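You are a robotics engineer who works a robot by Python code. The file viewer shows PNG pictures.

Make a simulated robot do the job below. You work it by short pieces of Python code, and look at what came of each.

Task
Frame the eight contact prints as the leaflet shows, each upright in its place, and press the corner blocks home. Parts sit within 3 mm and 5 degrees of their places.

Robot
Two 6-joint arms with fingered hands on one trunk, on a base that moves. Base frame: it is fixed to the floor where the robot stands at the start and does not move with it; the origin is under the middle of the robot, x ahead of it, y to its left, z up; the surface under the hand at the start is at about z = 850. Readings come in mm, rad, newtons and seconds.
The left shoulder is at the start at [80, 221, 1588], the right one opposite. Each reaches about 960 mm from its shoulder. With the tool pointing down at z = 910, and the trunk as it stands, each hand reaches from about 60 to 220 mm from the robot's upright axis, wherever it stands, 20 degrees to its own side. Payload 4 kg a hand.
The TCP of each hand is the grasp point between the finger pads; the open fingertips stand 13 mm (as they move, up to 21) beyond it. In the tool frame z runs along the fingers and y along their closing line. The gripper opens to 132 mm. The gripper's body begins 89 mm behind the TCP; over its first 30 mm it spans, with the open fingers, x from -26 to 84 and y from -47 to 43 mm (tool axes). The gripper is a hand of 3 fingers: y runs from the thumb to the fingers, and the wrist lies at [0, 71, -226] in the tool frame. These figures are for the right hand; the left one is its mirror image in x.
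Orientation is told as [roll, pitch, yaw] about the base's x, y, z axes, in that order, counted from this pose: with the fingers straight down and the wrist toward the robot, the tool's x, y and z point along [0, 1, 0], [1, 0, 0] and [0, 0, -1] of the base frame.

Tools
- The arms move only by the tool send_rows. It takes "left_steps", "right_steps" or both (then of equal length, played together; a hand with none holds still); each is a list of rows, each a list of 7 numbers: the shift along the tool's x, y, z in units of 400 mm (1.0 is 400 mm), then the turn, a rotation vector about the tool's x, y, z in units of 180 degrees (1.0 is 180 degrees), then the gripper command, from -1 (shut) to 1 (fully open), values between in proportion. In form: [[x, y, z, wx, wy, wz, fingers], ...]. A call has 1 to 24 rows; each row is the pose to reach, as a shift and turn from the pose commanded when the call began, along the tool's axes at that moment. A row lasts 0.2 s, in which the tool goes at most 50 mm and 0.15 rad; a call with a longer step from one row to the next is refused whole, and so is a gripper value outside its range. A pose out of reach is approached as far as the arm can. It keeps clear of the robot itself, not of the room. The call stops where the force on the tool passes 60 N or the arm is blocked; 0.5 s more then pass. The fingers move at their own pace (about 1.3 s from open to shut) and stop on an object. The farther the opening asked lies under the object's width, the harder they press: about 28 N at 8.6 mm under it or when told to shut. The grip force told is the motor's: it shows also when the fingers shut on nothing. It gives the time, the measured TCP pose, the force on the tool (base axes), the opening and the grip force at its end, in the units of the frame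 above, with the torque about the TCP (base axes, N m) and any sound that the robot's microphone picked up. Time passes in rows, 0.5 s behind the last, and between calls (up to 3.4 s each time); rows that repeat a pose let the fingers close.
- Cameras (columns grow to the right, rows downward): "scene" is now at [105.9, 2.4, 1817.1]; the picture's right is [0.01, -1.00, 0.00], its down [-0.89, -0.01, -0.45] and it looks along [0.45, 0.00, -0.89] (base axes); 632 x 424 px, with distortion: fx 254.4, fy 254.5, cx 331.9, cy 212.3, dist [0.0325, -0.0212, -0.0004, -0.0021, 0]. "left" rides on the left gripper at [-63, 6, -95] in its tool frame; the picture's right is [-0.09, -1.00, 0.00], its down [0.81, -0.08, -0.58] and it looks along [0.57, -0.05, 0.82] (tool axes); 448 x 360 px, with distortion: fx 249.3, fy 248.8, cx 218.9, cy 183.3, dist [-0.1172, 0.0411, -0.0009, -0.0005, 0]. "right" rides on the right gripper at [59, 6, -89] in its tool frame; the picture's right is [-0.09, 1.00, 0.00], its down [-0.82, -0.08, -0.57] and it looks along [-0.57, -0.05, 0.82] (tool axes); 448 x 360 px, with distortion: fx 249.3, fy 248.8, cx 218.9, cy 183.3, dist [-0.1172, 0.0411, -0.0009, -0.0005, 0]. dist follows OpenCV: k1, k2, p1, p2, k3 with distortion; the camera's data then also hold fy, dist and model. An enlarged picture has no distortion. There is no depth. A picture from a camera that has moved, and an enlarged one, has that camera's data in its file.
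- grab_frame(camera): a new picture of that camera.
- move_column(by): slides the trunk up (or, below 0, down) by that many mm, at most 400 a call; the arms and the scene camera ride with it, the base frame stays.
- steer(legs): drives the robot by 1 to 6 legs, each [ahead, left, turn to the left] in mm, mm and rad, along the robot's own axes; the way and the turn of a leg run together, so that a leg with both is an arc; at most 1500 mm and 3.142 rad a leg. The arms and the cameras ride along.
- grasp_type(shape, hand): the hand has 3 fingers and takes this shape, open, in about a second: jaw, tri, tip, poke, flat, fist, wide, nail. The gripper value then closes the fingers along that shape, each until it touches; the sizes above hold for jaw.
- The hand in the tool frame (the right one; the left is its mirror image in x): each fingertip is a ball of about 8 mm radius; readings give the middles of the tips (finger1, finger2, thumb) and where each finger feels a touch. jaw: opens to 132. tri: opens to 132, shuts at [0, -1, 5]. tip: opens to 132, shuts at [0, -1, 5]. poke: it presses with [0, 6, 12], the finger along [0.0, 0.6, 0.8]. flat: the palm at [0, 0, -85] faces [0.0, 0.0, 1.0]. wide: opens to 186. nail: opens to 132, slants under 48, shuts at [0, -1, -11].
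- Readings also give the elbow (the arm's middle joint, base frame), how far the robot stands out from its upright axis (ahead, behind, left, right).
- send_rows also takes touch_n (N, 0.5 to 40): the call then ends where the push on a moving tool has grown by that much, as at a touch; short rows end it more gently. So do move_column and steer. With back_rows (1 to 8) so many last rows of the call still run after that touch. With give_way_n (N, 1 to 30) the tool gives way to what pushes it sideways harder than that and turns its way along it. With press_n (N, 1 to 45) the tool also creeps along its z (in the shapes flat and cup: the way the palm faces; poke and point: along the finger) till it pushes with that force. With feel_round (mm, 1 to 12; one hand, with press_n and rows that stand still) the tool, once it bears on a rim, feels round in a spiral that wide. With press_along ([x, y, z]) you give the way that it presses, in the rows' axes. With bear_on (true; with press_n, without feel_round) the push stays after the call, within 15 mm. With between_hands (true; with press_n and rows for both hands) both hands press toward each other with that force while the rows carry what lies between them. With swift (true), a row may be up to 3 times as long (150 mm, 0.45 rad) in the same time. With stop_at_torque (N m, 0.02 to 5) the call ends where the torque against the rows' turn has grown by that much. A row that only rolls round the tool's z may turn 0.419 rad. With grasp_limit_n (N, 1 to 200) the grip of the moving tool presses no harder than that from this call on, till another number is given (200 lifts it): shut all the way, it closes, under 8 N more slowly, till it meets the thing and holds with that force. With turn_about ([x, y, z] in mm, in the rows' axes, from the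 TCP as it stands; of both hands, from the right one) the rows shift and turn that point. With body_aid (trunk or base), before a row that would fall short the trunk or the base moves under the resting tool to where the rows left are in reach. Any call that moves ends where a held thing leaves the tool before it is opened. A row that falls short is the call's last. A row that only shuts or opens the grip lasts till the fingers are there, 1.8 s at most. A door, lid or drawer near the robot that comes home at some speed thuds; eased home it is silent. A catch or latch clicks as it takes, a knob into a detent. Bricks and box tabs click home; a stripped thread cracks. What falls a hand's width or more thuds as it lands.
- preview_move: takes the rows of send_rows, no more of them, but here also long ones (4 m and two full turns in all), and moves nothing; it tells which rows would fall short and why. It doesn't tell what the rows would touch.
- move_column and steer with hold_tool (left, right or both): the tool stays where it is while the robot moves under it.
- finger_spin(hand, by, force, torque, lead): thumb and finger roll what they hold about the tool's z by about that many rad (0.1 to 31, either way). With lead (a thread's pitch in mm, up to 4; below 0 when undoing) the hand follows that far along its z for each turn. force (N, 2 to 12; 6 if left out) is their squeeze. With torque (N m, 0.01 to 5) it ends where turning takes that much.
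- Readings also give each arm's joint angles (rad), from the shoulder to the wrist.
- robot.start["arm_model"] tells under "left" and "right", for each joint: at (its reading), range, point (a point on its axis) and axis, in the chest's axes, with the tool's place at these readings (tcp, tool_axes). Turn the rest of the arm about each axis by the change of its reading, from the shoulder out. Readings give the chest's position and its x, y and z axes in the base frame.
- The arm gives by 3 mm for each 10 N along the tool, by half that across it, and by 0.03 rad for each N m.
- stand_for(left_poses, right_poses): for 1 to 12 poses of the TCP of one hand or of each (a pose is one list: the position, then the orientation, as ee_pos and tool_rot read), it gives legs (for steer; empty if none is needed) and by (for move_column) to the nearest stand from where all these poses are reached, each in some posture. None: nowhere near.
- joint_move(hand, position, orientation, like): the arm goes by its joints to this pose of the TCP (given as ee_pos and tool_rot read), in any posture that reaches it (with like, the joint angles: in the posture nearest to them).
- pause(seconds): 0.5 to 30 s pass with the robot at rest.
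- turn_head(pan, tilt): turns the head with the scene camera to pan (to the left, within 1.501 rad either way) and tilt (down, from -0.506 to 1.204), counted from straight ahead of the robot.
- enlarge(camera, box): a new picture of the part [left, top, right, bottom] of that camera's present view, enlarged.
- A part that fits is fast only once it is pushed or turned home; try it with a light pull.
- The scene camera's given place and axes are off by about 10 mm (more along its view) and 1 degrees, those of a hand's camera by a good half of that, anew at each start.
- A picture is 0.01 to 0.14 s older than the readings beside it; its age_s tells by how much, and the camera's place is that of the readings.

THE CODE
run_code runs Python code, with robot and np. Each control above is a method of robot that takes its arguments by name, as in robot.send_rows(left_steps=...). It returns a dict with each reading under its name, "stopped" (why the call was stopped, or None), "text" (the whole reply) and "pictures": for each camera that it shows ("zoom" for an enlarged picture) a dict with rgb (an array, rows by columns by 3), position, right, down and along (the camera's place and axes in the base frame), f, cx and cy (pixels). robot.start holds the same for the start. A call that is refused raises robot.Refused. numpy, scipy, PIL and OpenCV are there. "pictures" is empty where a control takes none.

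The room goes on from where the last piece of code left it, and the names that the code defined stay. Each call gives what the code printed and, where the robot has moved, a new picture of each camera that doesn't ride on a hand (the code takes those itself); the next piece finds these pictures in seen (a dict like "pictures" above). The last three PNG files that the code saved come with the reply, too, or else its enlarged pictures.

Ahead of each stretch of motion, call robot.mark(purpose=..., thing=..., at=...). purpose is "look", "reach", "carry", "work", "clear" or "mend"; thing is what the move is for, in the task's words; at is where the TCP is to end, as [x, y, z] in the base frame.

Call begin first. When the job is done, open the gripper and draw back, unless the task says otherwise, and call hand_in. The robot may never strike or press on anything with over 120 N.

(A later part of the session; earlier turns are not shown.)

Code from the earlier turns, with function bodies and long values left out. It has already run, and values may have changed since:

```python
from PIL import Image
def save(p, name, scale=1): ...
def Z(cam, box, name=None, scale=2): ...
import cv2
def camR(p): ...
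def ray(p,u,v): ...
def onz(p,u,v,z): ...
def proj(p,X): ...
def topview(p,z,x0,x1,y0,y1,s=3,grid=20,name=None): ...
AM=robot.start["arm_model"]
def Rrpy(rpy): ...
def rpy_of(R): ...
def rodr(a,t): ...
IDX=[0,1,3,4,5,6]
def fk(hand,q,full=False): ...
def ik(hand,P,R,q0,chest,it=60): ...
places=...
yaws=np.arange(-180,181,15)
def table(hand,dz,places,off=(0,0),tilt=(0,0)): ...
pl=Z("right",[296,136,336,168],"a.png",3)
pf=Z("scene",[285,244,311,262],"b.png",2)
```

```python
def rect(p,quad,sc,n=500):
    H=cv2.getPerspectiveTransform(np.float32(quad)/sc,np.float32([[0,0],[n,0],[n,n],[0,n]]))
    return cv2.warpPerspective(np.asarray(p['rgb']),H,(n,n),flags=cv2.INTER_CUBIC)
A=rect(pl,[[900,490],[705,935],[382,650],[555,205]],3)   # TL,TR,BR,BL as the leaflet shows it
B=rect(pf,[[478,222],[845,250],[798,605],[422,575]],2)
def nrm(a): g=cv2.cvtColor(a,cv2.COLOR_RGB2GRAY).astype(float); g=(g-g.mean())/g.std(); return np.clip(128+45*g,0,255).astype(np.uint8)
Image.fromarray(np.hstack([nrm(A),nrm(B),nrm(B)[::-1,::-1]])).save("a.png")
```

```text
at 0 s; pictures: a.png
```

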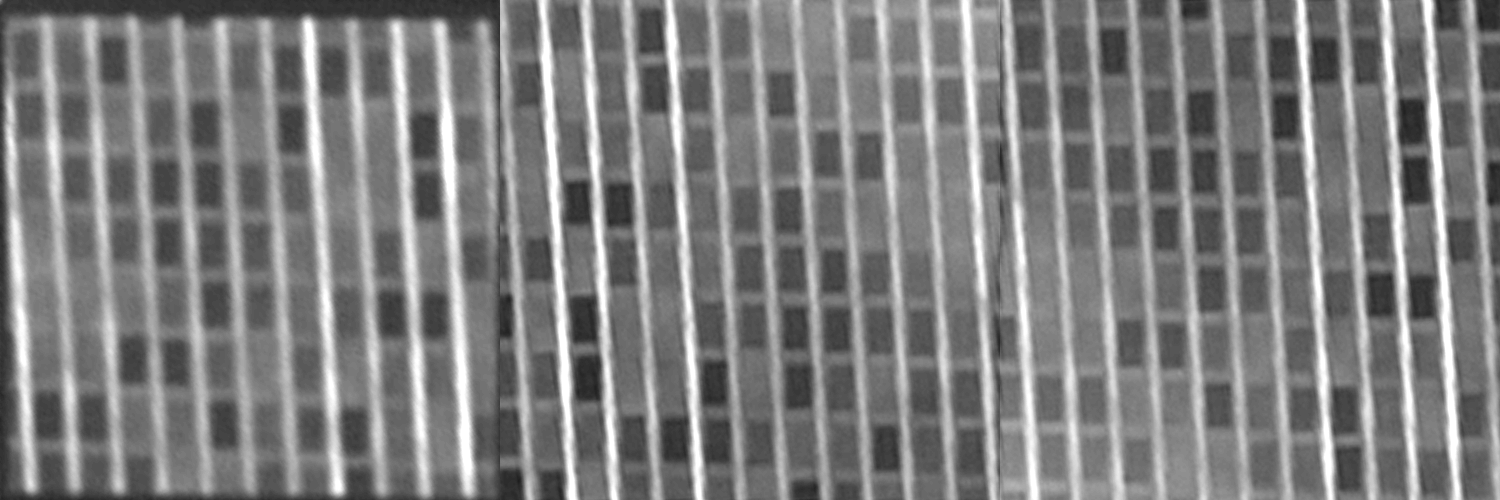

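```python
TH=-3.5
tasks={'P1':((505,288),(541,-128),[0],[0,90,180,-90]),'P2':((423,215),(537,-194),[0],[0,90,180,-90]),'P3':((495,131),(533,-260),[-90],[0,90,180,-90]),
'P4':((434,372),(529,-326),[0],[0,90,180,-90]),'P5':((418,137),(471,-124),[180],[0,90,180,-90]),'P6':((500,210),(467,-190),[0],[0,90,180,-90]),
'P7':((429,293),(463,-256),[90],[0,90,180,-90]),'P8':((511,366),(459,-322),[0],[0,90,180,-90]),
'mat':((615,253),(500,-225),[0,180],[0,180]),'glass':((770,243),(500,-225),[0,180],[0,180]),
'Lb':((695,90),(585,-230),[90],[90,-90]),'Lf':((690,30),(415,-220),[-90],[90,-90]),'Sr':((595,-15),(490,-372),[0],[90,-90]),'Sl':((755,-27),(510,-77),[180],[90,-90]),
'Kbr':((460,60),(578,-378),[0,90,180,-90],[0,90,180,-90]),'Kfr':((405,5),(410,-368),[0,90,180,-90],[0,90,180,-90])}
# tabulate margin over (radius, height, relative yaw) once
from scipy.interpolate import RegularGridInterpolator
rs=np.arange(300,861,40); hs=np.arange(-700,-380,40); ys_=np.arange(0,181,15)
M=np.zeros((len(rs),len(hs),len(ys_)))
m=AM['right']; lo=np.array([r[0] for r in m['range']]); hi=np.array([r[1] for r in m['range']])
import copy
AM['free']=copy.deepcopy(m); AM['free']['range']=[[-3,3],[-2,3],[0,0],[-0.0,3],[-3.1,3.1],[-3,3],[-4,4]]
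for i,r_ in enumerate(rs):
  for j,h in enumerate(hs):
    q=np.array([0,0.5,0,1.2,0,-1.8,0.])
    for k,y in enumerate(ys_):
        q2,e,_=ik('free',[75+r_,-222.5,h],Rrpy([0,0,np.radians(y)]),q,np.zeros(3),40)
        if e<2e-3 and q2[3]>0.2:
            q=q2; mg=np.minimum(q-lo,hi-q); mg[3]=min(q[3]-0.35,hi[3]-q[3]); M[i,j,k]=mg[IDX].min()
        else: M[i,j,k]=-0.4; q=np.array([0,0.5,0,1.2,0,-1.5,q[6]])
MI=RegularGridInterpolator((rs,hs,ys_),M,bounds_error=False,fill_value=-0.5)
def wrap(a): return (a+180)%360-180
def mg(hand,P,yaw,off,dz,z=880):
    sh=np.array([79+off[0],(221 if hand=='left' else -221)+off[1]]); d=np.array(P)-sh
    rel=wrap(yaw+TH-np.degrees(np.arctan2(d[1],d[0])))
    return float(MI([np.hypot(*d),z-1587.3-dz,abs(rel)])[0]),rel
def best(hand,t,off,dz):
    a,b,rots,ys=tasks[t]; out=[]
    for y in ys:
        for r_ in rots:
            m1,r1=mg(hand,a,y,off,dz); m2,r2=mg(hand,b,y+r_,off,dz)
            turn=abs(r2-r1)
            if turn>215: continue
            if t in('mat','glass') and r_==180: continue
            out.append((min(m1,m2),y,wrap(y+r_)))
    return max(out) if out else (-1,0,0)
res=[]
for dx in (0,40):
  for dy in range(-200,301,50):
    for dz in range(-60,-321,-40):
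        for hands in (('left',),('right',),('left','right')):
            sc=[max(best(h,t,(dx,dy),dz)[0] for h in hands) for t in tasks]
            res.append((sum(s>0.05 for s in sc),min(sc),hands,dx,dy,dz,[t for t,s in zip(tasks,sc) if s<=0.05]))
for hands in (('left',),('right',),('left','right')):
    for r_ in sorted([r_ for r_ in res if r_[2]==hands],key=lambda r_:(-r_[0],-r_[1]))[:7]: print(r_)
```

```text
(11, -0.5, ('left',), 40, -200, -60, ['mat', 'glass', 'Lb', 'Sl', 'Kfr'])
(10, -0.4000000000000001, ('left',), 0, -200, -60, ['mat', 'glass', 'Lb', 'Lf', 'Sl', 'Kbr'])
(9, -0.4, ('left',), 0, -150, -60, ['P8', 'mat', 'glass', 'Lb', 'Lf', 'Sl', 'Kbr'])
(9, -0.4, ('left',), 0, -150, -100, ['P4', 'mat', 'glass', 'Lb', 'Lf', 'Sl', 'Kbr'])
(9, -0.4000000000000001, ('left',), 0, -100, -100, ['P4', 'mat', 'glass', 'Lb', 'Lf', 'Sl', 'Kbr'])
(9, -0.4000000000000001, ('left',), 40, 0, -100, ['P4', 'mat', 'glass', 'Lb', 'Sr', 'Sl', 'Kbr'])
(8, -0.4, ('left',), 40, -50, -60, ['P4', 'mat', 'glass', 'Lb', 'Lf', 'Sr', 'Sl', 'Kbr'])
(11, -0.4000000000000001, ('right',), 40, 100, -60, ['P5', 'mat', 'glass', 'Lb', 'Sl'])
(10, -0.39999999999999997, ('right',), 0, 100, -100, ['P5', 'mat', 'glass', 'Lb', 'Lf', 'Sl'])
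(10, -0.4000000000000001, ('right',), 0, 150, -60, ['P5', 'mat', 'glass', 'Lb', 'Lf', 'Sl'])
(10, -0.4000000000000001, ('right',), 0, 200, -60, ['P4', 'mat', 'glass', 'Lb', 'Lf', 'Sl'])
(10, -0.4000000000000001, ('right',), 40, 100, -100, ['P5', 'P8', 'mat', 'glass', 'Lb', 'Sl'])
(10, -0.5, ('right',), 40, 150, -60, ['P5', 'mat', 'glass', 'Lb', 'Sl', 'Kfr'])
(10, -0.5, ('right',), 40, 200, -60, ['P5', 'mat', 'glass', 'Lb', 'Sl', 'Kfr'])
(12, -0.39999999999999997, ('left', 'right'), 40, 100, -60, ['mat', 'glass', 'Lb', 'Sl'])
(11, -0.39999999999999997, ('left', 'right'), 40, 0, -100, ['P4', 'mat', 'glass', 'Lb', 'Sl'])
(11, -0.4000000000000001, ('left', 'right'), 0, -200, -60, ['mat', 'glass', 'Lb', 'Lf', 'Sl'])
(11, -0.5, ('left', 'right'), 40, -200, -60, ['mat', 'glass', 'Lb', 'Sl', 'Kfr'])
(10, -0.30927729392260583, ('left', 'right'), 40, 100, -100, ['P5', 'P8', 'mat', 'glass', 'Lb', 'Sl'])
(10, -0.39999999999999997, ('left', 'right'), 0, 100, -60, ['P8', 'mat', 'glass', 'Lb', 'Lf', 'Sl'])
(10, -0.39999999999999997, ('left', 'right'), 0, 100, -100, ['P5', 'mat', 'glass', 'Lb', 'Lf', 'Sl'])
at 0 s; pictures: none, as the robot has not moved
```

```python
for j,h in enumerate(hs):
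    if j in (1,2,3,4,5,6,7):
        print('h',h,'dz',int(880-1587-h),' '.join('%4d'%y for y in ys_))
        for i,r_ in enumerate(rs):
            if M[i,j].max()>0: print('   r',r_,'      ',' '.join('%4.1f'%v if v>0 else '   .' for v in M[i,j]))
```

```text
h -660 dz -47    0   15   30   45   60   75   90  105  120  135  150  165  180
   r 300           .    .    .    .  0.1  0.2  0.3  0.5  0.7  0.8  0.7  0.3    .
   r 340           .    .    .    .  0.1  0.2  0.4  0.5  0.7  0.8  0.7  0.3    .
   r 380           .    .    .    .  0.1  0.2  0.4  0.5  0.7  0.9  0.7  0.3    .
   r 420           .    .    .  0.0  0.1  0.3  0.4  0.6  0.7  0.9  0.6  0.3    .
   r 460           .    .  0.0  0.1  0.2  0.3  0.4  0.6  0.7  0.9  0.6  0.3    .
   r 500         0.1  0.1  0.2  0.2  0.3  0.4  0.5  0.6  0.8  0.9  0.6  0.3    .
   r 540           .    .    .    .    .  0.2  0.4  0.5  0.6  0.7  0.7  0.3    .
   r 580           .    .    .    .    .    .    .  0.2  0.4  0.5  0.6  0.3    .
   r 620           .    .    .    .    .    .    .    .    .  0.0  0.2  0.3    .
h -620 dz -87    0   15   30   45   60   75   90  105  120  135  150  165  180
   r 300           .    .    .    .    .  0.1  0.2  0.4  0.6  0.6  0.6  0.3    .
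   r 340           .    .    .    .    .  0.1  0.3  0.4  0.6  0.7  0.6  0.3    .
   r 380           .    .    .    .    .  0.1  0.3  0.4  0.6  0.8  0.6  0.3    .
   r 420           .    .    .    .  0.0  0.2  0.3  0.5  0.6  0.8  0.6  0.2    .
   r 460           .    .    .    .  0.1  0.2  0.3  0.5  0.7  0.8  0.6  0.2    .
   r 500           .    .    .  0.1  0.1  0.3  0.4  0.5  0.7  0.8  0.6  0.2    .
   r 540           .    .    .  0.2  0.2  0.3  0.5  0.6  0.7  0.9  0.6  0.2    .
   r 580           .    .    .    .    .    .  0.3  0.5  0.6  0.7  0.6  0.3    .
   r 620           .    .    .    .    .    .    .    .  0.2  0.4  0.5  0.3    .
   r 660           .    .    .    .    .    .    .    .    .    .  0.0  0.2    .
h -580 dz -127    0   15   30   45   60   75   90  105  120  135  150  165  180
   r 300           .    .    .    .    .  0.0  0.2  0.3  0.5  0.5  0.5  0.3    .
   r 340           .    .    .    .    .  0.0  0.2  0.3  0.5  0.6  0.6  0.2    .
   r 380           .    .    .    .    .  0.0  0.2  0.4  0.5  0.7  0.5  0.2    .
   r 420           .    .    .    .    .  0.1  0.2  0.4  0.5  0.7  0.5  0.2    .
   r 460           .    .    .    .    .  0.1  0.2  0.4  0.6  0.7  0.5  0.2    .
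   r 500           .    .    .    .  0.0  0.2  0.3  0.4  0.6  0.7  0.5  0.2    .
   r 540           .    .    .  0.0  0.1  0.2  0.4  0.5  0.6  0.8  0.5  0.2    .
   r 580           .    .    .    .  0.2  0.3  0.4  0.6  0.7  0.8  0.6  0.2    .
   r 620           .    .    .    .    .    .  0.1  0.3  0.5  0.6  0.6  0.2    .
   r 660           .    .    .    .    .    .    .    .    .  0.3  0.4  0.3    .
h -540 dz -167    0   15   30   45   60   75   90  105  120  135  150  165  180
   r 300           .    .    .    .    .    .  0.1  0.2  0.4  0.4  0.4  0.2    .
   r 340           .    .    .    .    .    .  0.1  0.2  0.4  0.5  0.5  0.2    .
   r 380           .    .    .    .    .    .  0.1  0.3  0.4  0.6  0.5  0.2    .
   r 420           .    .    .    .    .    .  0.1  0.3  0.4  0.6  0.5  0.2    .
   r 460           .    .    .    .    .  0.0  0.2  0.3  0.5  0.6  0.5  0.2    .
   r 500           .    .    .    .    .  0.1  0.2  0.4  0.5  0.6  0.5  0.2    .
   r 540           .    .    .    .  0.0  0.1  0.3  0.4  0.5  0.7  0.5  0.2    .
   r 580           .    .  0.0  0.0  0.1  0.2  0.3  0.5  0.6  0.7  0.5  0.2    .
   r 620           .    .    .    .    .  0.1  0.4  0.5  0.6  0.7  0.5  0.2    .
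   r 660           .    .    .    .    .    .    .  0.0  0.3  0.5  0.6  0.2    .
   r 700           .    .    .    .    .    .    .    .    .    .  0.2  0.3    .
h -500 dz -207    0   15   30   45   60   75   90  105  120  135  150  165  180
   r 300           .    .    .    .    .    .    .  0.1  0.3  0.3  0.3  0.2    .
   r 340           .    .    .    .    .    .    .  0.2  0.3  0.4  0.4  0.2    .
   r 380           .    .    .    .    .    .  0.0  0.2  0.3  0.5  0.4  0.2    .
   r 420           .    .    .    .    .    .  0.0  0.2  0.4  0.5  0.4  0.2    .
   r 460           .    .    .    .    .    .  0.1  0.2  0.4  0.5  0.4  0.2    .
   r 500           .    .    .    .    .    .  0.1  0.3  0.4  0.5  0.4  0.2    .
   r 540           .    .    .    .    .  0.0  0.2  0.3  0.5  0.6  0.4  0.2    .
   r 580           .    .    .    .  0.0  0.1  0.2  0.4  0.5  0.6  0.5  0.2    .
   r 620           .    .    .    .  0.2  0.2  0.3  0.5  0.6  0.7  0.5  0.2    .
   r 660           .    .    .    .    .    .  0.0  0.3  0.5  0.6  0.5  0.2    .
   r 700           .    .    .    .    .    .    .    .    .  0.3  0.4  0.2    .
h -460 dz -247    0   15   30   45   60   75   90  105  120  135  150  165  180
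   r 300           .    .    .    .    .    .    .  0.1  0.2  0.2  0.2  0.2    .
   r 340           .    .    .    .    .    .    .  0.1  0.2  0.3  0.3  0.1    .
   r 380           .    .    .    .    .    .    .  0.1  0.2  0.4  0.4  0.1    .
   r 420           .    .    .    .    .    .    .  0.1  0.3  0.4  0.4  0.1    .
   r 460           .    .    .    .    .    .  0.0  0.1  0.3  0.4  0.4  0.1    .
   r 500           .    .    .    .    .    .  0.0  0.2  0.3  0.5  0.4  0.1    .
   r 540           .    .    .    .    .    .  0.1  0.2  0.4  0.5  0.4  0.1    .
   r 580           .    .    .    .    .  0.0  0.2  0.3  0.4  0.5  0.4  0.1    .
   r 620           .    .    .    .  0.0  0.1  0.2  0.4  0.5  0.6  0.4  0.2    .
   r 660           .    .    .    .    .    .  0.3  0.5  0.6  0.7  0.5  0.2    .
   r 700           .    .    .    .    .    .    .    .  0.2  0.4  0.5  0.2    .
   r 740           .    .    .    .    .    .    .    .    .    .  0.0  0.2    .
h -420 dz -287    0   15   30   45   60   75   90  105  120  135  150  165  180
   r 300           .    .    .    .    .    .    .    .  0.1  0.1  0.1  0.1    .
   r 340           .    .    .    .    .    .    .    .  0.1  0.2  0.2  0.1    .
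   r 380           .    .    .    .    .    .    .  0.0  0.1  0.3  0.3  0.1    .
   r 420           .    .    .    .    .    .    .  0.0  0.2  0.3  0.3  0.1    .
   r 460           .    .    .    .    .    .    .  0.1  0.2  0.3  0.3  0.1    .
   r 500           .    .    .    .    .    .    .  0.1  0.2  0.4  0.4  0.1    .
   r 540           .    .    .    .    .    .  0.0  0.2  0.3  0.4  0.4  0.1    .
   r 580           .    .    .    .    .    .  0.1  0.2  0.3  0.5  0.4  0.1    .
   r 620           .    .    .    .    .  0.0  0.2  0.3  0.4  0.5  0.4  0.1    .
   r 660           .    .    .    .    .  0.2  0.3  0.4  0.5  0.6  0.4  0.1    .
   r 700           .    .    .    .    .    .    .  0.2  0.4  0.5  0.5  0.2    .
   r 740           .    .    .    .    .    .    .    .    .  0.0  0.3  0.2    .
at 0 s; pictures: none, as the robot has not moved
```

```python
import time
t=time.time(); r=robot.enlarge(camera="right", box=[100,100,212,190]); print(time.time()-t, r.keys(), r['text']); print({k:v for k,v in r['pictures']['zoom'].items() if k!='rgb'})
t=time.time(); r=robot.enlarge(camera="right", box=[0,0,112,90]); print(time.time()-t, r['text']); print({k:v for k,v in r['pictures']['zoom'].items() if k!='rgb'})
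t=time.time(); r=robot.grab_frame(camera="right"); print(time.time()-t, r.keys(), r['text'])
print([repr(x) for x in r['pictures']['right']['position']],[repr(x) for x in r['pictures']['right']['right']], robot.start['right_ee_pos'], robot.start['right_tool_rot'])
```

```text
0.44150376319885254 dict_keys(['stopped', 'text', '3.83 times; it has an f, cx and cy of its own', 'pictures']) 3.83 times; it has an f, cx and cy of its own
{'position': array([ 619.4, -148.4, 1075.1]), 'right': array([ 1.  , -0.09, -0.  ]), 'down': array([-0.08, -0.81,  0.58]), 'along': array([-0.06, -0.57, -0.82]), 'f': 956.0, 'cx': 473.6, 'cy': 331.7, 'age_s': 0.026}
0.3149070739746094 3.49 times; it has an f, cx and cy of its own
{'position': array([ 619.4, -148.4, 1075.1]), 'right': array([ 1.  , -0.09, -0.  ]), 'down': array([-0.08, -0.81,  0.58]), 'along': array([-0.06, -0.57, -0.82]), 'f': 871.0, 'cx': 832.9, 'cy': 696.5, 'age_s': 0.026}
0.38783693313598633 dict_keys(['stopped', 'text', 'taken', 'pictures']) taken
['np.float64(619.4)', 'np.float64(-148.4)', 'np.float64(1075.1)'] ['np.float64(0.9956)', 'np.float64(-0.0932)', 'np.float64(-0.0016)'] [613.8, -207.3, 984.7] [-0.003, 0.001, -0.001]
at 0 s; pictures: 024_zoom.png, 025_zoom.png
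```

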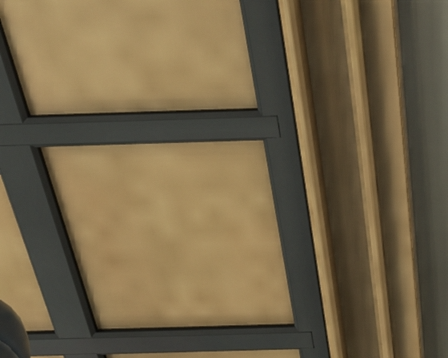

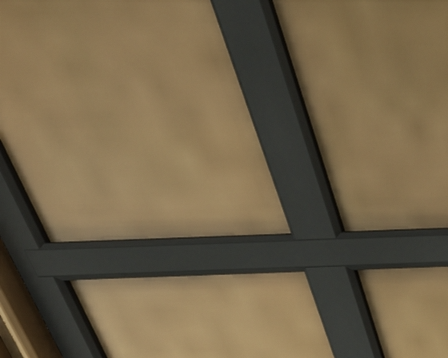

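```python
def mosaic(cam,box=None,n=(4,4),name=None):
    W,H=(632,424) if cam=='scene' else (448,360)
    if box is None: box=[0,0,W,H]
    l,t,r_,b=box; tiles=[]
    dx,dy=(r_-l)/n[0],(b-t)/n[1]
    for j in range(n[1]):
        for i in range(n[0]):
            bx=[max(0,l+i*dx-2),max(0,t+j*dy-2),min(W,l+(i+1)*dx+2),min(H,t+(j+1)*dy+2)]
            tiles.append(robot.enlarge(camera=cam,box=[int(round(v)) for v in bx])['pictures']['zoom'])
    f=float(np.median([p['f'] for p in tiles]))
    ext=np.array([[(0-p['cx'])/p['f'],(0-p['cy'])/p['f'],(p['rgb'].shape[1]-1-p['cx'])/p['f'],(p['rgb'].shape[0]-1-p['cy'])/p['f']] for p in tiles])
    x0,y0,x1,y1=ext[:,0].min(),ext[:,1].min(),ext[:,2].max(),ext[:,3].max()
    w,h=int((x1-x0)*f)+1,int((y1-y0)*f)+1; cx,cy=-x0*f,-y0*f
    acc=np.zeros((h,w,3),np.float32); wt=np.zeros((h,w),np.float32)
    for p in tiles:
        s=f/p['f']; A=np.array([[s,0,cx-s*p['cx']],[0,s,cy-s*p['cy']]])
        hh,ww=p['rgb'].shape[:2]
        wv=np.minimum.outer(np.minimum(np.arange(hh),np.arange(hh)[::-1]),np.minimum(np.arange(ww),np.arange(ww)[::-1])).astype(np.float32); wv=np.clip(wv-1,0,20)**2
        wv=cv2.warpAffine(wv,A,(w,h)); acc+=cv2.warpAffine(np.asarray(p['rgb']).astype(np.float32),A,(w,h),flags=cv2.INTER_CUBIC,borderMode=cv2.BORDER_REPLICATE)*wv[...,None]; wt+=wv
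    rgb=np.clip(acc/np.maximum(wt,1e-6)[...,None],0,255).astype(np.uint8)
    out={k:np.array(tiles[0][k]) for k in('position','right','down','along')}; out.update(rgb=rgb,f=f,cx=cx,cy=cy,cam=cam)
    if name: Image.fromarray(rgb).save(name)
    return out
V={}
V['r0']=mosaic('right',name='a.png'); V['s0']=mosaic('scene',[215,115,495,280],(3,3),name='b.png')
print(V['r0']['rgb'].shape,V['s0']['rgb'].shape,V['r0']['f'],V['s0']['f'])
```

```text
(1350, 1685, 3) (1148, 1853, 3) 856.15 1671.6
at 0 s; pictures: a.png, b.png
```

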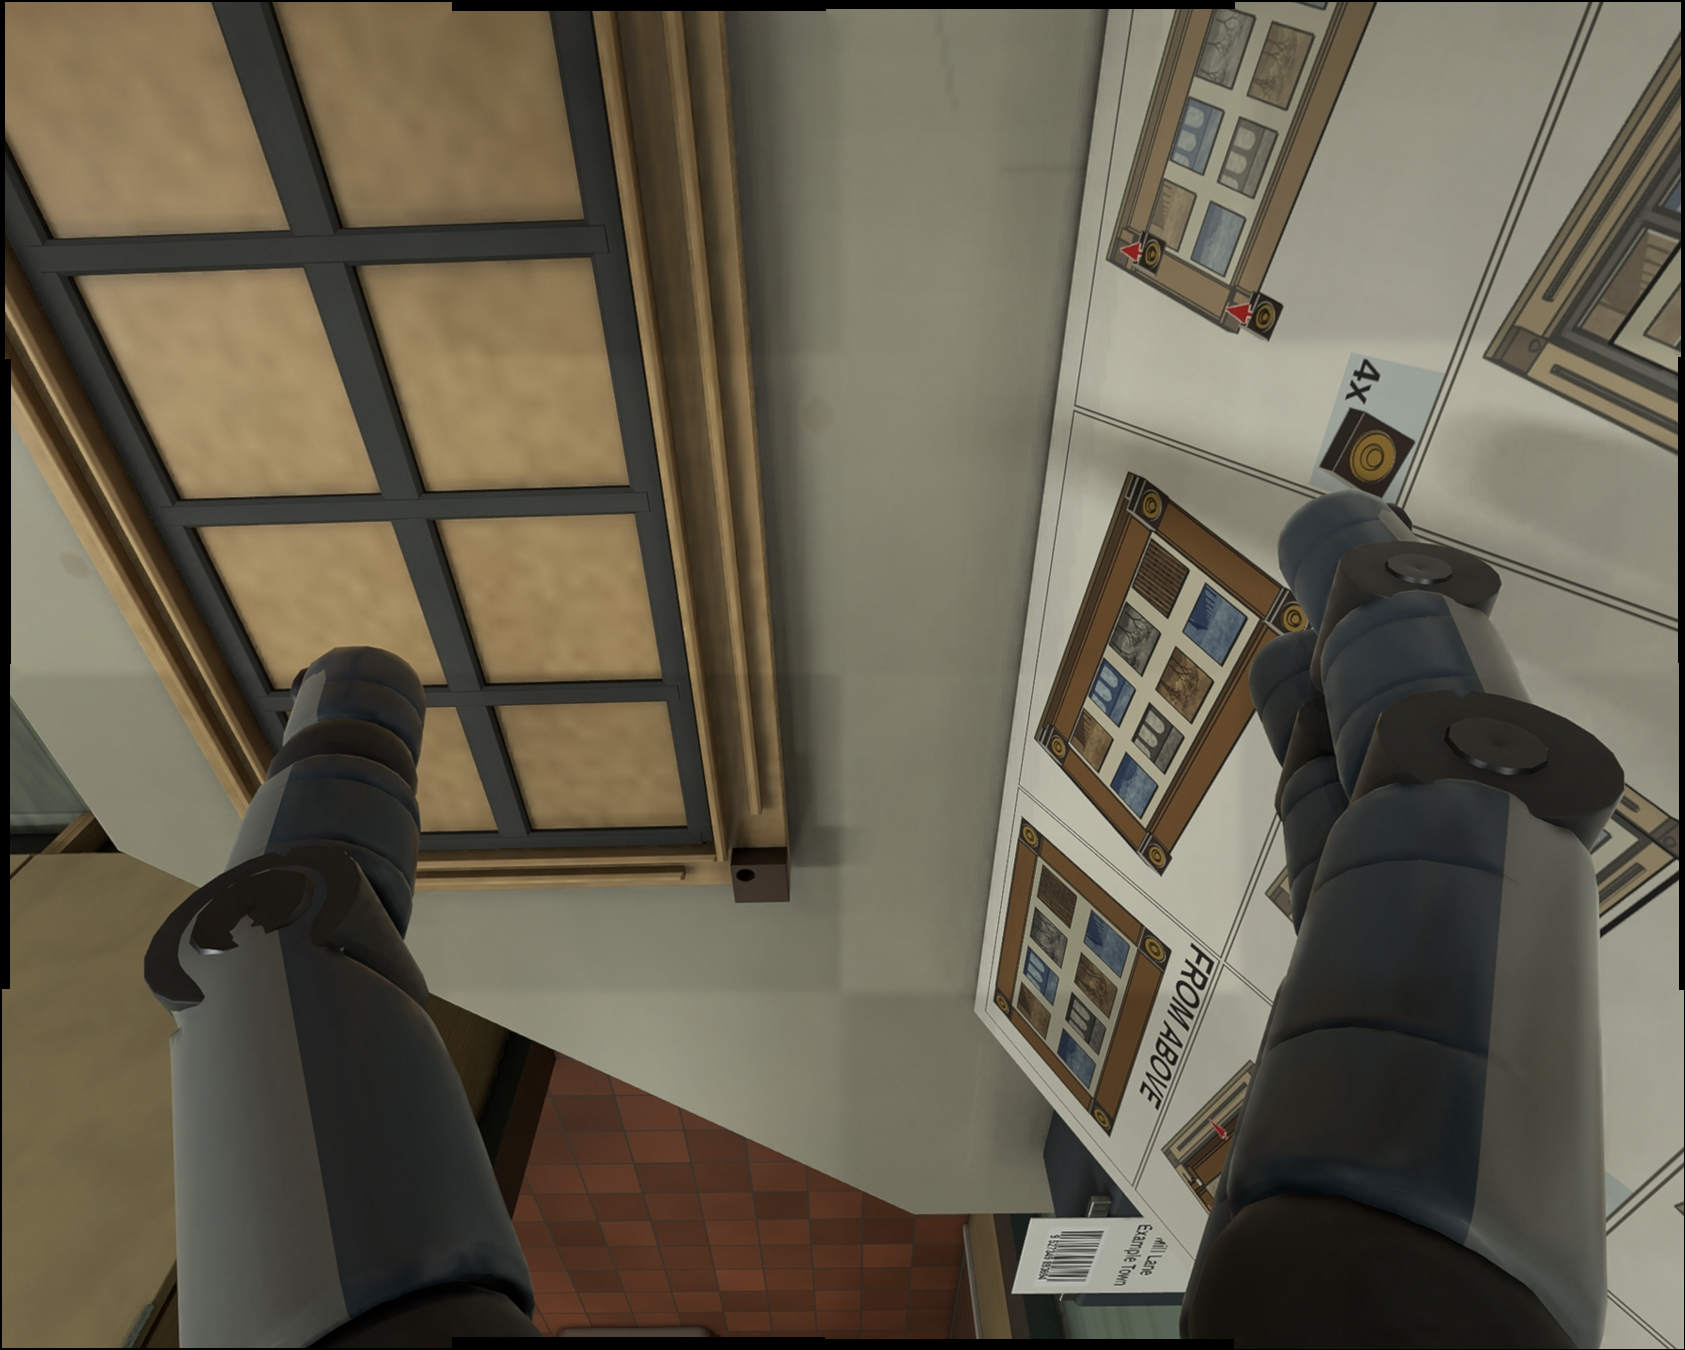

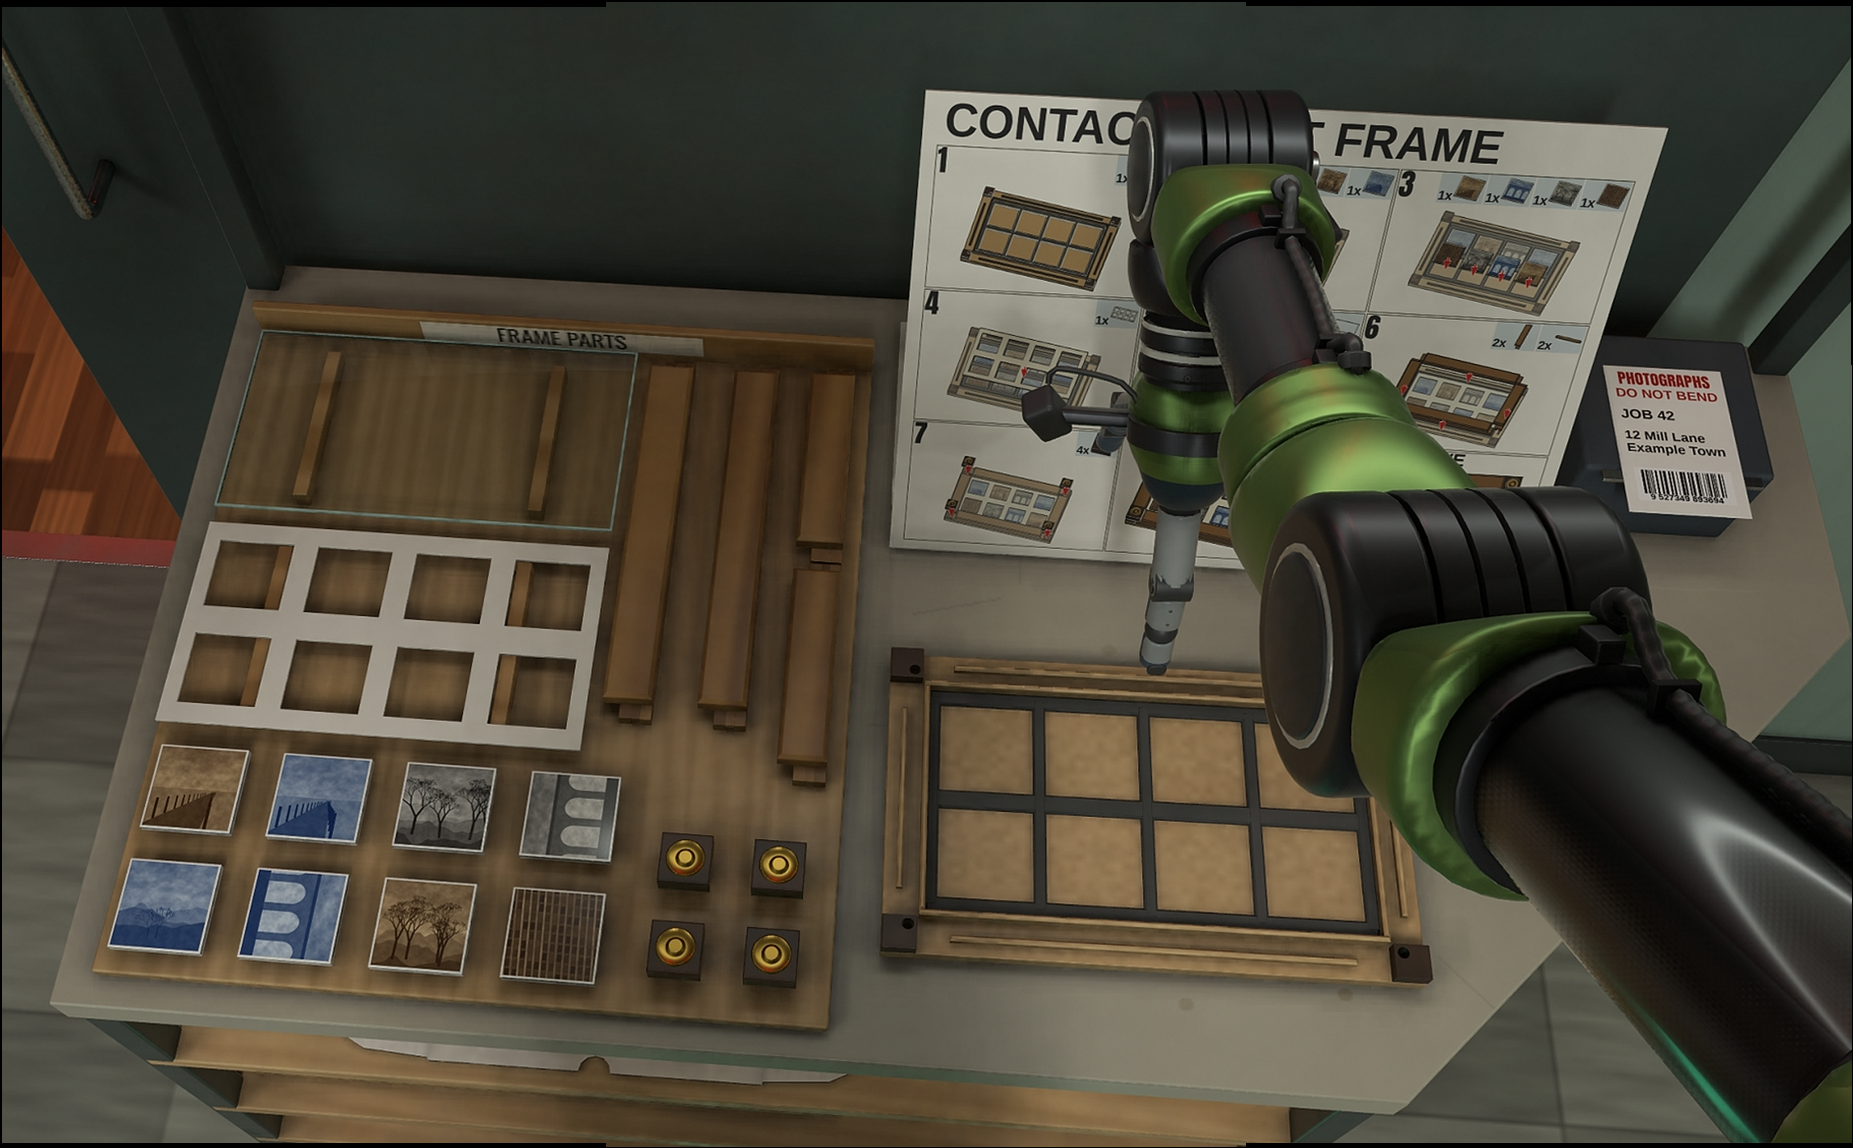

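```python
LO,HI=lo.copy(),hi.copy()
_c={}
def mexact(r_,h,rel):
    key=(round(r_/5),round(h/5),round(abs(rel)))
    if key not in _c:
        y=np.radians(abs(rel))
        q,e,_=ik('free',[75+r_,-222.5,h],Rrpy([0,0,y]),[0,0.5,0,1.2,-0.5*np.sin(y),-1.5,-0.9*y],40)
        if e>2e-3: q,e,_=ik('free',[75+r_,-222.5,h],Rrpy([0,0,y]),[0,0.5,0,1.2,0.5*np.sin(y),-1.5,0.9*y],40)
        mg_=np.minimum(q-LO,HI-q); mg_[3]=min(q[3]-0.40,HI[3]-q[3])
        _c[key]=mg_[IDX].min() if e<2e-3 else -0.5
    return _c[key]
def m_at(sh,dz,P,yaw,zs=(885,920)):
    d=np.array(P)-sh; rel=wrap(yaw+TH-np.degrees(np.arctan2(d[1],d[0])))
    return min(mexact(np.hypot(*d),z-1587.3-dz,rel) for z in zs)
plan={'P1':(-90,-90),'P2':(-90,-90),'P3':(-90,180),'P4':(-90,-90),'P5':(-90,90),'P6':(-90,-90),'P7':(180,-90),'P8':(-90,-90)}
res=[]
for sx in (0,40,79):
  for sy in (-130,-100,-70,-40):
    for dz in (-90,-110,-130,-150,-170):
        sh=np.array([sx,sy])
        ms=[(m_at(sh,dz,tasks[t][0],a),m_at(sh,dz,tasks[t][1],b)) for t,(a,b) in plan.items()]
        res.append((np.min(ms),sx,sy,dz,np.round(ms,2).tolist()))
for r_ in sorted(res,key=lambda r_:-r_[0])[:8]: print(r_)
```

```text
(np.float64(0.12776634613478333), 0, -70, -110, [[0.55, 0.36], [0.74, 0.3], [0.63, 0.15], [0.6, 0.24], [0.64, 0.35], [0.74, 0.22], [0.74, 0.16], [0.15, 0.13]])
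(np.float64(0.11745829295924515), 40, -70, -90, [[0.66, 0.36], [0.8, 0.29], [0.67, 0.18], [0.68, 0.23], [0.7, 0.38], [0.78, 0.22], [0.81, 0.16], [0.33, 0.12]])
(np.float64(0.11239966756575481), 40, -40, -90, [[0.73, 0.33], [0.76, 0.27], [0.63, 0.26], [0.71, 0.25], [0.66, 0.43], [0.74, 0.19], [0.76, 0.13], [0.47, 0.11]])
(np.float64(0.10524207110961292), 40, -100, -90, [[0.56, 0.39], [0.81, 0.32], [0.71, 0.11], [0.56, 0.23], [0.74, 0.34], [0.79, 0.26], [0.81, 0.18], [0.13, 0.13]])
(np.float64(0.08249543254529557), 79, -100, -90, [[0.73, 0.36], [0.75, 0.28], [0.72, 0.13], [0.58, 0.17], [0.77, 0.33], [0.82, 0.23], [0.8, 0.14], [0.41, 0.08]])
(np.float64(0.08218403656533835), 40, -100, -110, [[0.65, 0.34], [0.78, 0.27], [0.67, 0.09], [0.63, 0.18], [0.69, 0.29], [0.77, 0.21], [0.8, 0.14], [0.29, 0.08]])
(np.float64(0.07931280876218882), 0, -70, -130, [[0.64, 0.31], [0.69, 0.26], [0.59, 0.13], [0.69, 0.21], [0.59, 0.31], [0.69, 0.17], [0.71, 0.11], [0.3, 0.08]])
(np.float64(0.07648668141275339), 0, -40, -130, [[0.72, 0.29], [0.65, 0.24], [0.55, 0.2], [0.72, 0.21], [0.55, 0.35], [0.65, 0.14], [0.65, 0.09], [0.44, 0.08]])
at 0 s; pictures: none, as the robot has not moved
```

```python
ST=dict(robot.start); LOG=[]
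def upd(r,show=True):
    for k,v in r.items():
        if k not in('pictures',): ST[k]=v
    LOG.append({k:v for k,v in r.items() if k!='pictures'})
    if show:
        print('t',r.get('time'),'stop:',r.get('stopped'),'| pos',ST['right_ee_pos'],'rot',np.round(np.degrees(ST['right_tool_rot']),2),'F',ST['right_contact_force'],'w',ST['right_gripper_width'],'gf',ST['right_grip_force'])
        extra=[l for l in r['text'].split('\n') if not l.startswith(('left_','right_ee','right_tool','right_contact','right_gripper','right_grip_f','time','stands','chest axes','head','right_elbow','right_shape','trunk'))]
        print('   ',' | '.join(extra))
    return r
def pose(hand='right'): return np.array(ST[hand+'_ee_pos'],float),Rrpy(ST[hand+'_tool_rot'])
def snap(key,cam='right',box=None,n=(4,4),name=None):
    if cam=='scene' and box is None:
        p=robot.grab_frame(camera='scene')['pictures']['scene']
        uv=proj(p,[[340,420,850],[340,-430,850],[880,420,850],[880,-430,850],[780,-430,1130],[780,-60,1130]]); box=[max(0,uv[:,0].min()),max(0,uv[:,1].min()),min(632,uv[:,0].max()),min(424,uv[:,1].max())]; n=(3,3)
    m=mosaic(cam,box,n,name); m['tcp'],m['Rt']=pose(); m['tips']=np.array(ST['right_fingertips']); m['chest']=np.array(ST['chest position']); V[key]=m; return m
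for k in('r0','s0'): V[k]['tcp'],V[k]['Rt']=pose(); V[k]['tips']=np.array(ST['right_fingertips']); V[k]['chest']=np.array(ST['chest position'])
robot.mark(purpose="reach",thing="blue pier print",at=[503,285,990])
r=upd(robot.steer(legs=[[-30,150,0]])); print(r['text'])
snap('r1',name='a.png'); snap('s1','scene',name='b.png');
```

```text
t 2.4 stop: None | pos [584.7, -58.0, 986.0] rot [-0.17  0.17 -0.06] F [-0.6, 0.5, 0.7] w 131.7 gf 0.1
    right_wrist_torque: [0.0, -0.02, 0.01] | right_fingertips: [[12.3, 73.8, 5.8], [-12.0, 74.3, 6.3], [-0.1, -75.7, 3.3]] | right_joint angles: [-0.021, 0.733, 0.0, 0.59, 0.014, -2.019, 0.023] | robot x, y, heading: [-31.0, 151.5, -0.002] | chest position: [-25.1, 150.3, 1588.1]
time: 2.4
left_ee_pos: [411.9, 741.6, 985.7]
left_tool_rot: [-0.003, 0.001, 0.0]
left_contact_force: [0.7, 0.7, -0.5]
left_wrist_torque: [0.0, 0.0, -0.01]
left_gripper_width: 132.1
left_grip_force: 0.1
left_shape: jaw
left_fingertips: [[-11.8, 74.1, 5.1], [12.3, 74.7, 4.0], [-0.7, -74.3, 4.4]]
left_joint angles: [0.714, 0.565, 0.0, 0.888, -0.473, -1.976, -0.785]
left_elbow: [226.8, 523.5, 1290.6]
right_ee_pos: [584.7, -58.0, 986.0]
right_tool_rot: [-0.003, 0.003, -0.001]
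right_contact_force: [-0.6, 0.5, 0.7]
right_wrist_torque: [0.0, -0.02, 0.01]
right_gripper_width: 131.7
right_grip_force: 0.1
right_shape: jaw
right_fingertips: [[12.3, 73.8, 5.8], [-12.0, 74.3, 6.3], [-0.1, -75.7, 3.3]]
right_joint angles: [-0.021, 0.733, 0.0, 0.59, 0.014, -2.019, 0.023]
right_elbow: [329.4, -65.1, 1334.1]
trunk travel left (down, up): [-840.0, 0.0]
robot x, y, heading: [-31.0, 151.5, -0.002]
stands out: [741.0, 290.0, 648.0, 294.0]
chest position: [-25.1, 150.3, 1588.1]
chest axes: [[1.0, -0.0001, -0.0034], [0.0001, 1.0, -0.0002], [0.0034, 0.0002, 1.0]]
head pan, tilt: [0.007, 1.098]
at 2 s; pictures: scene, a.png, b.png
```

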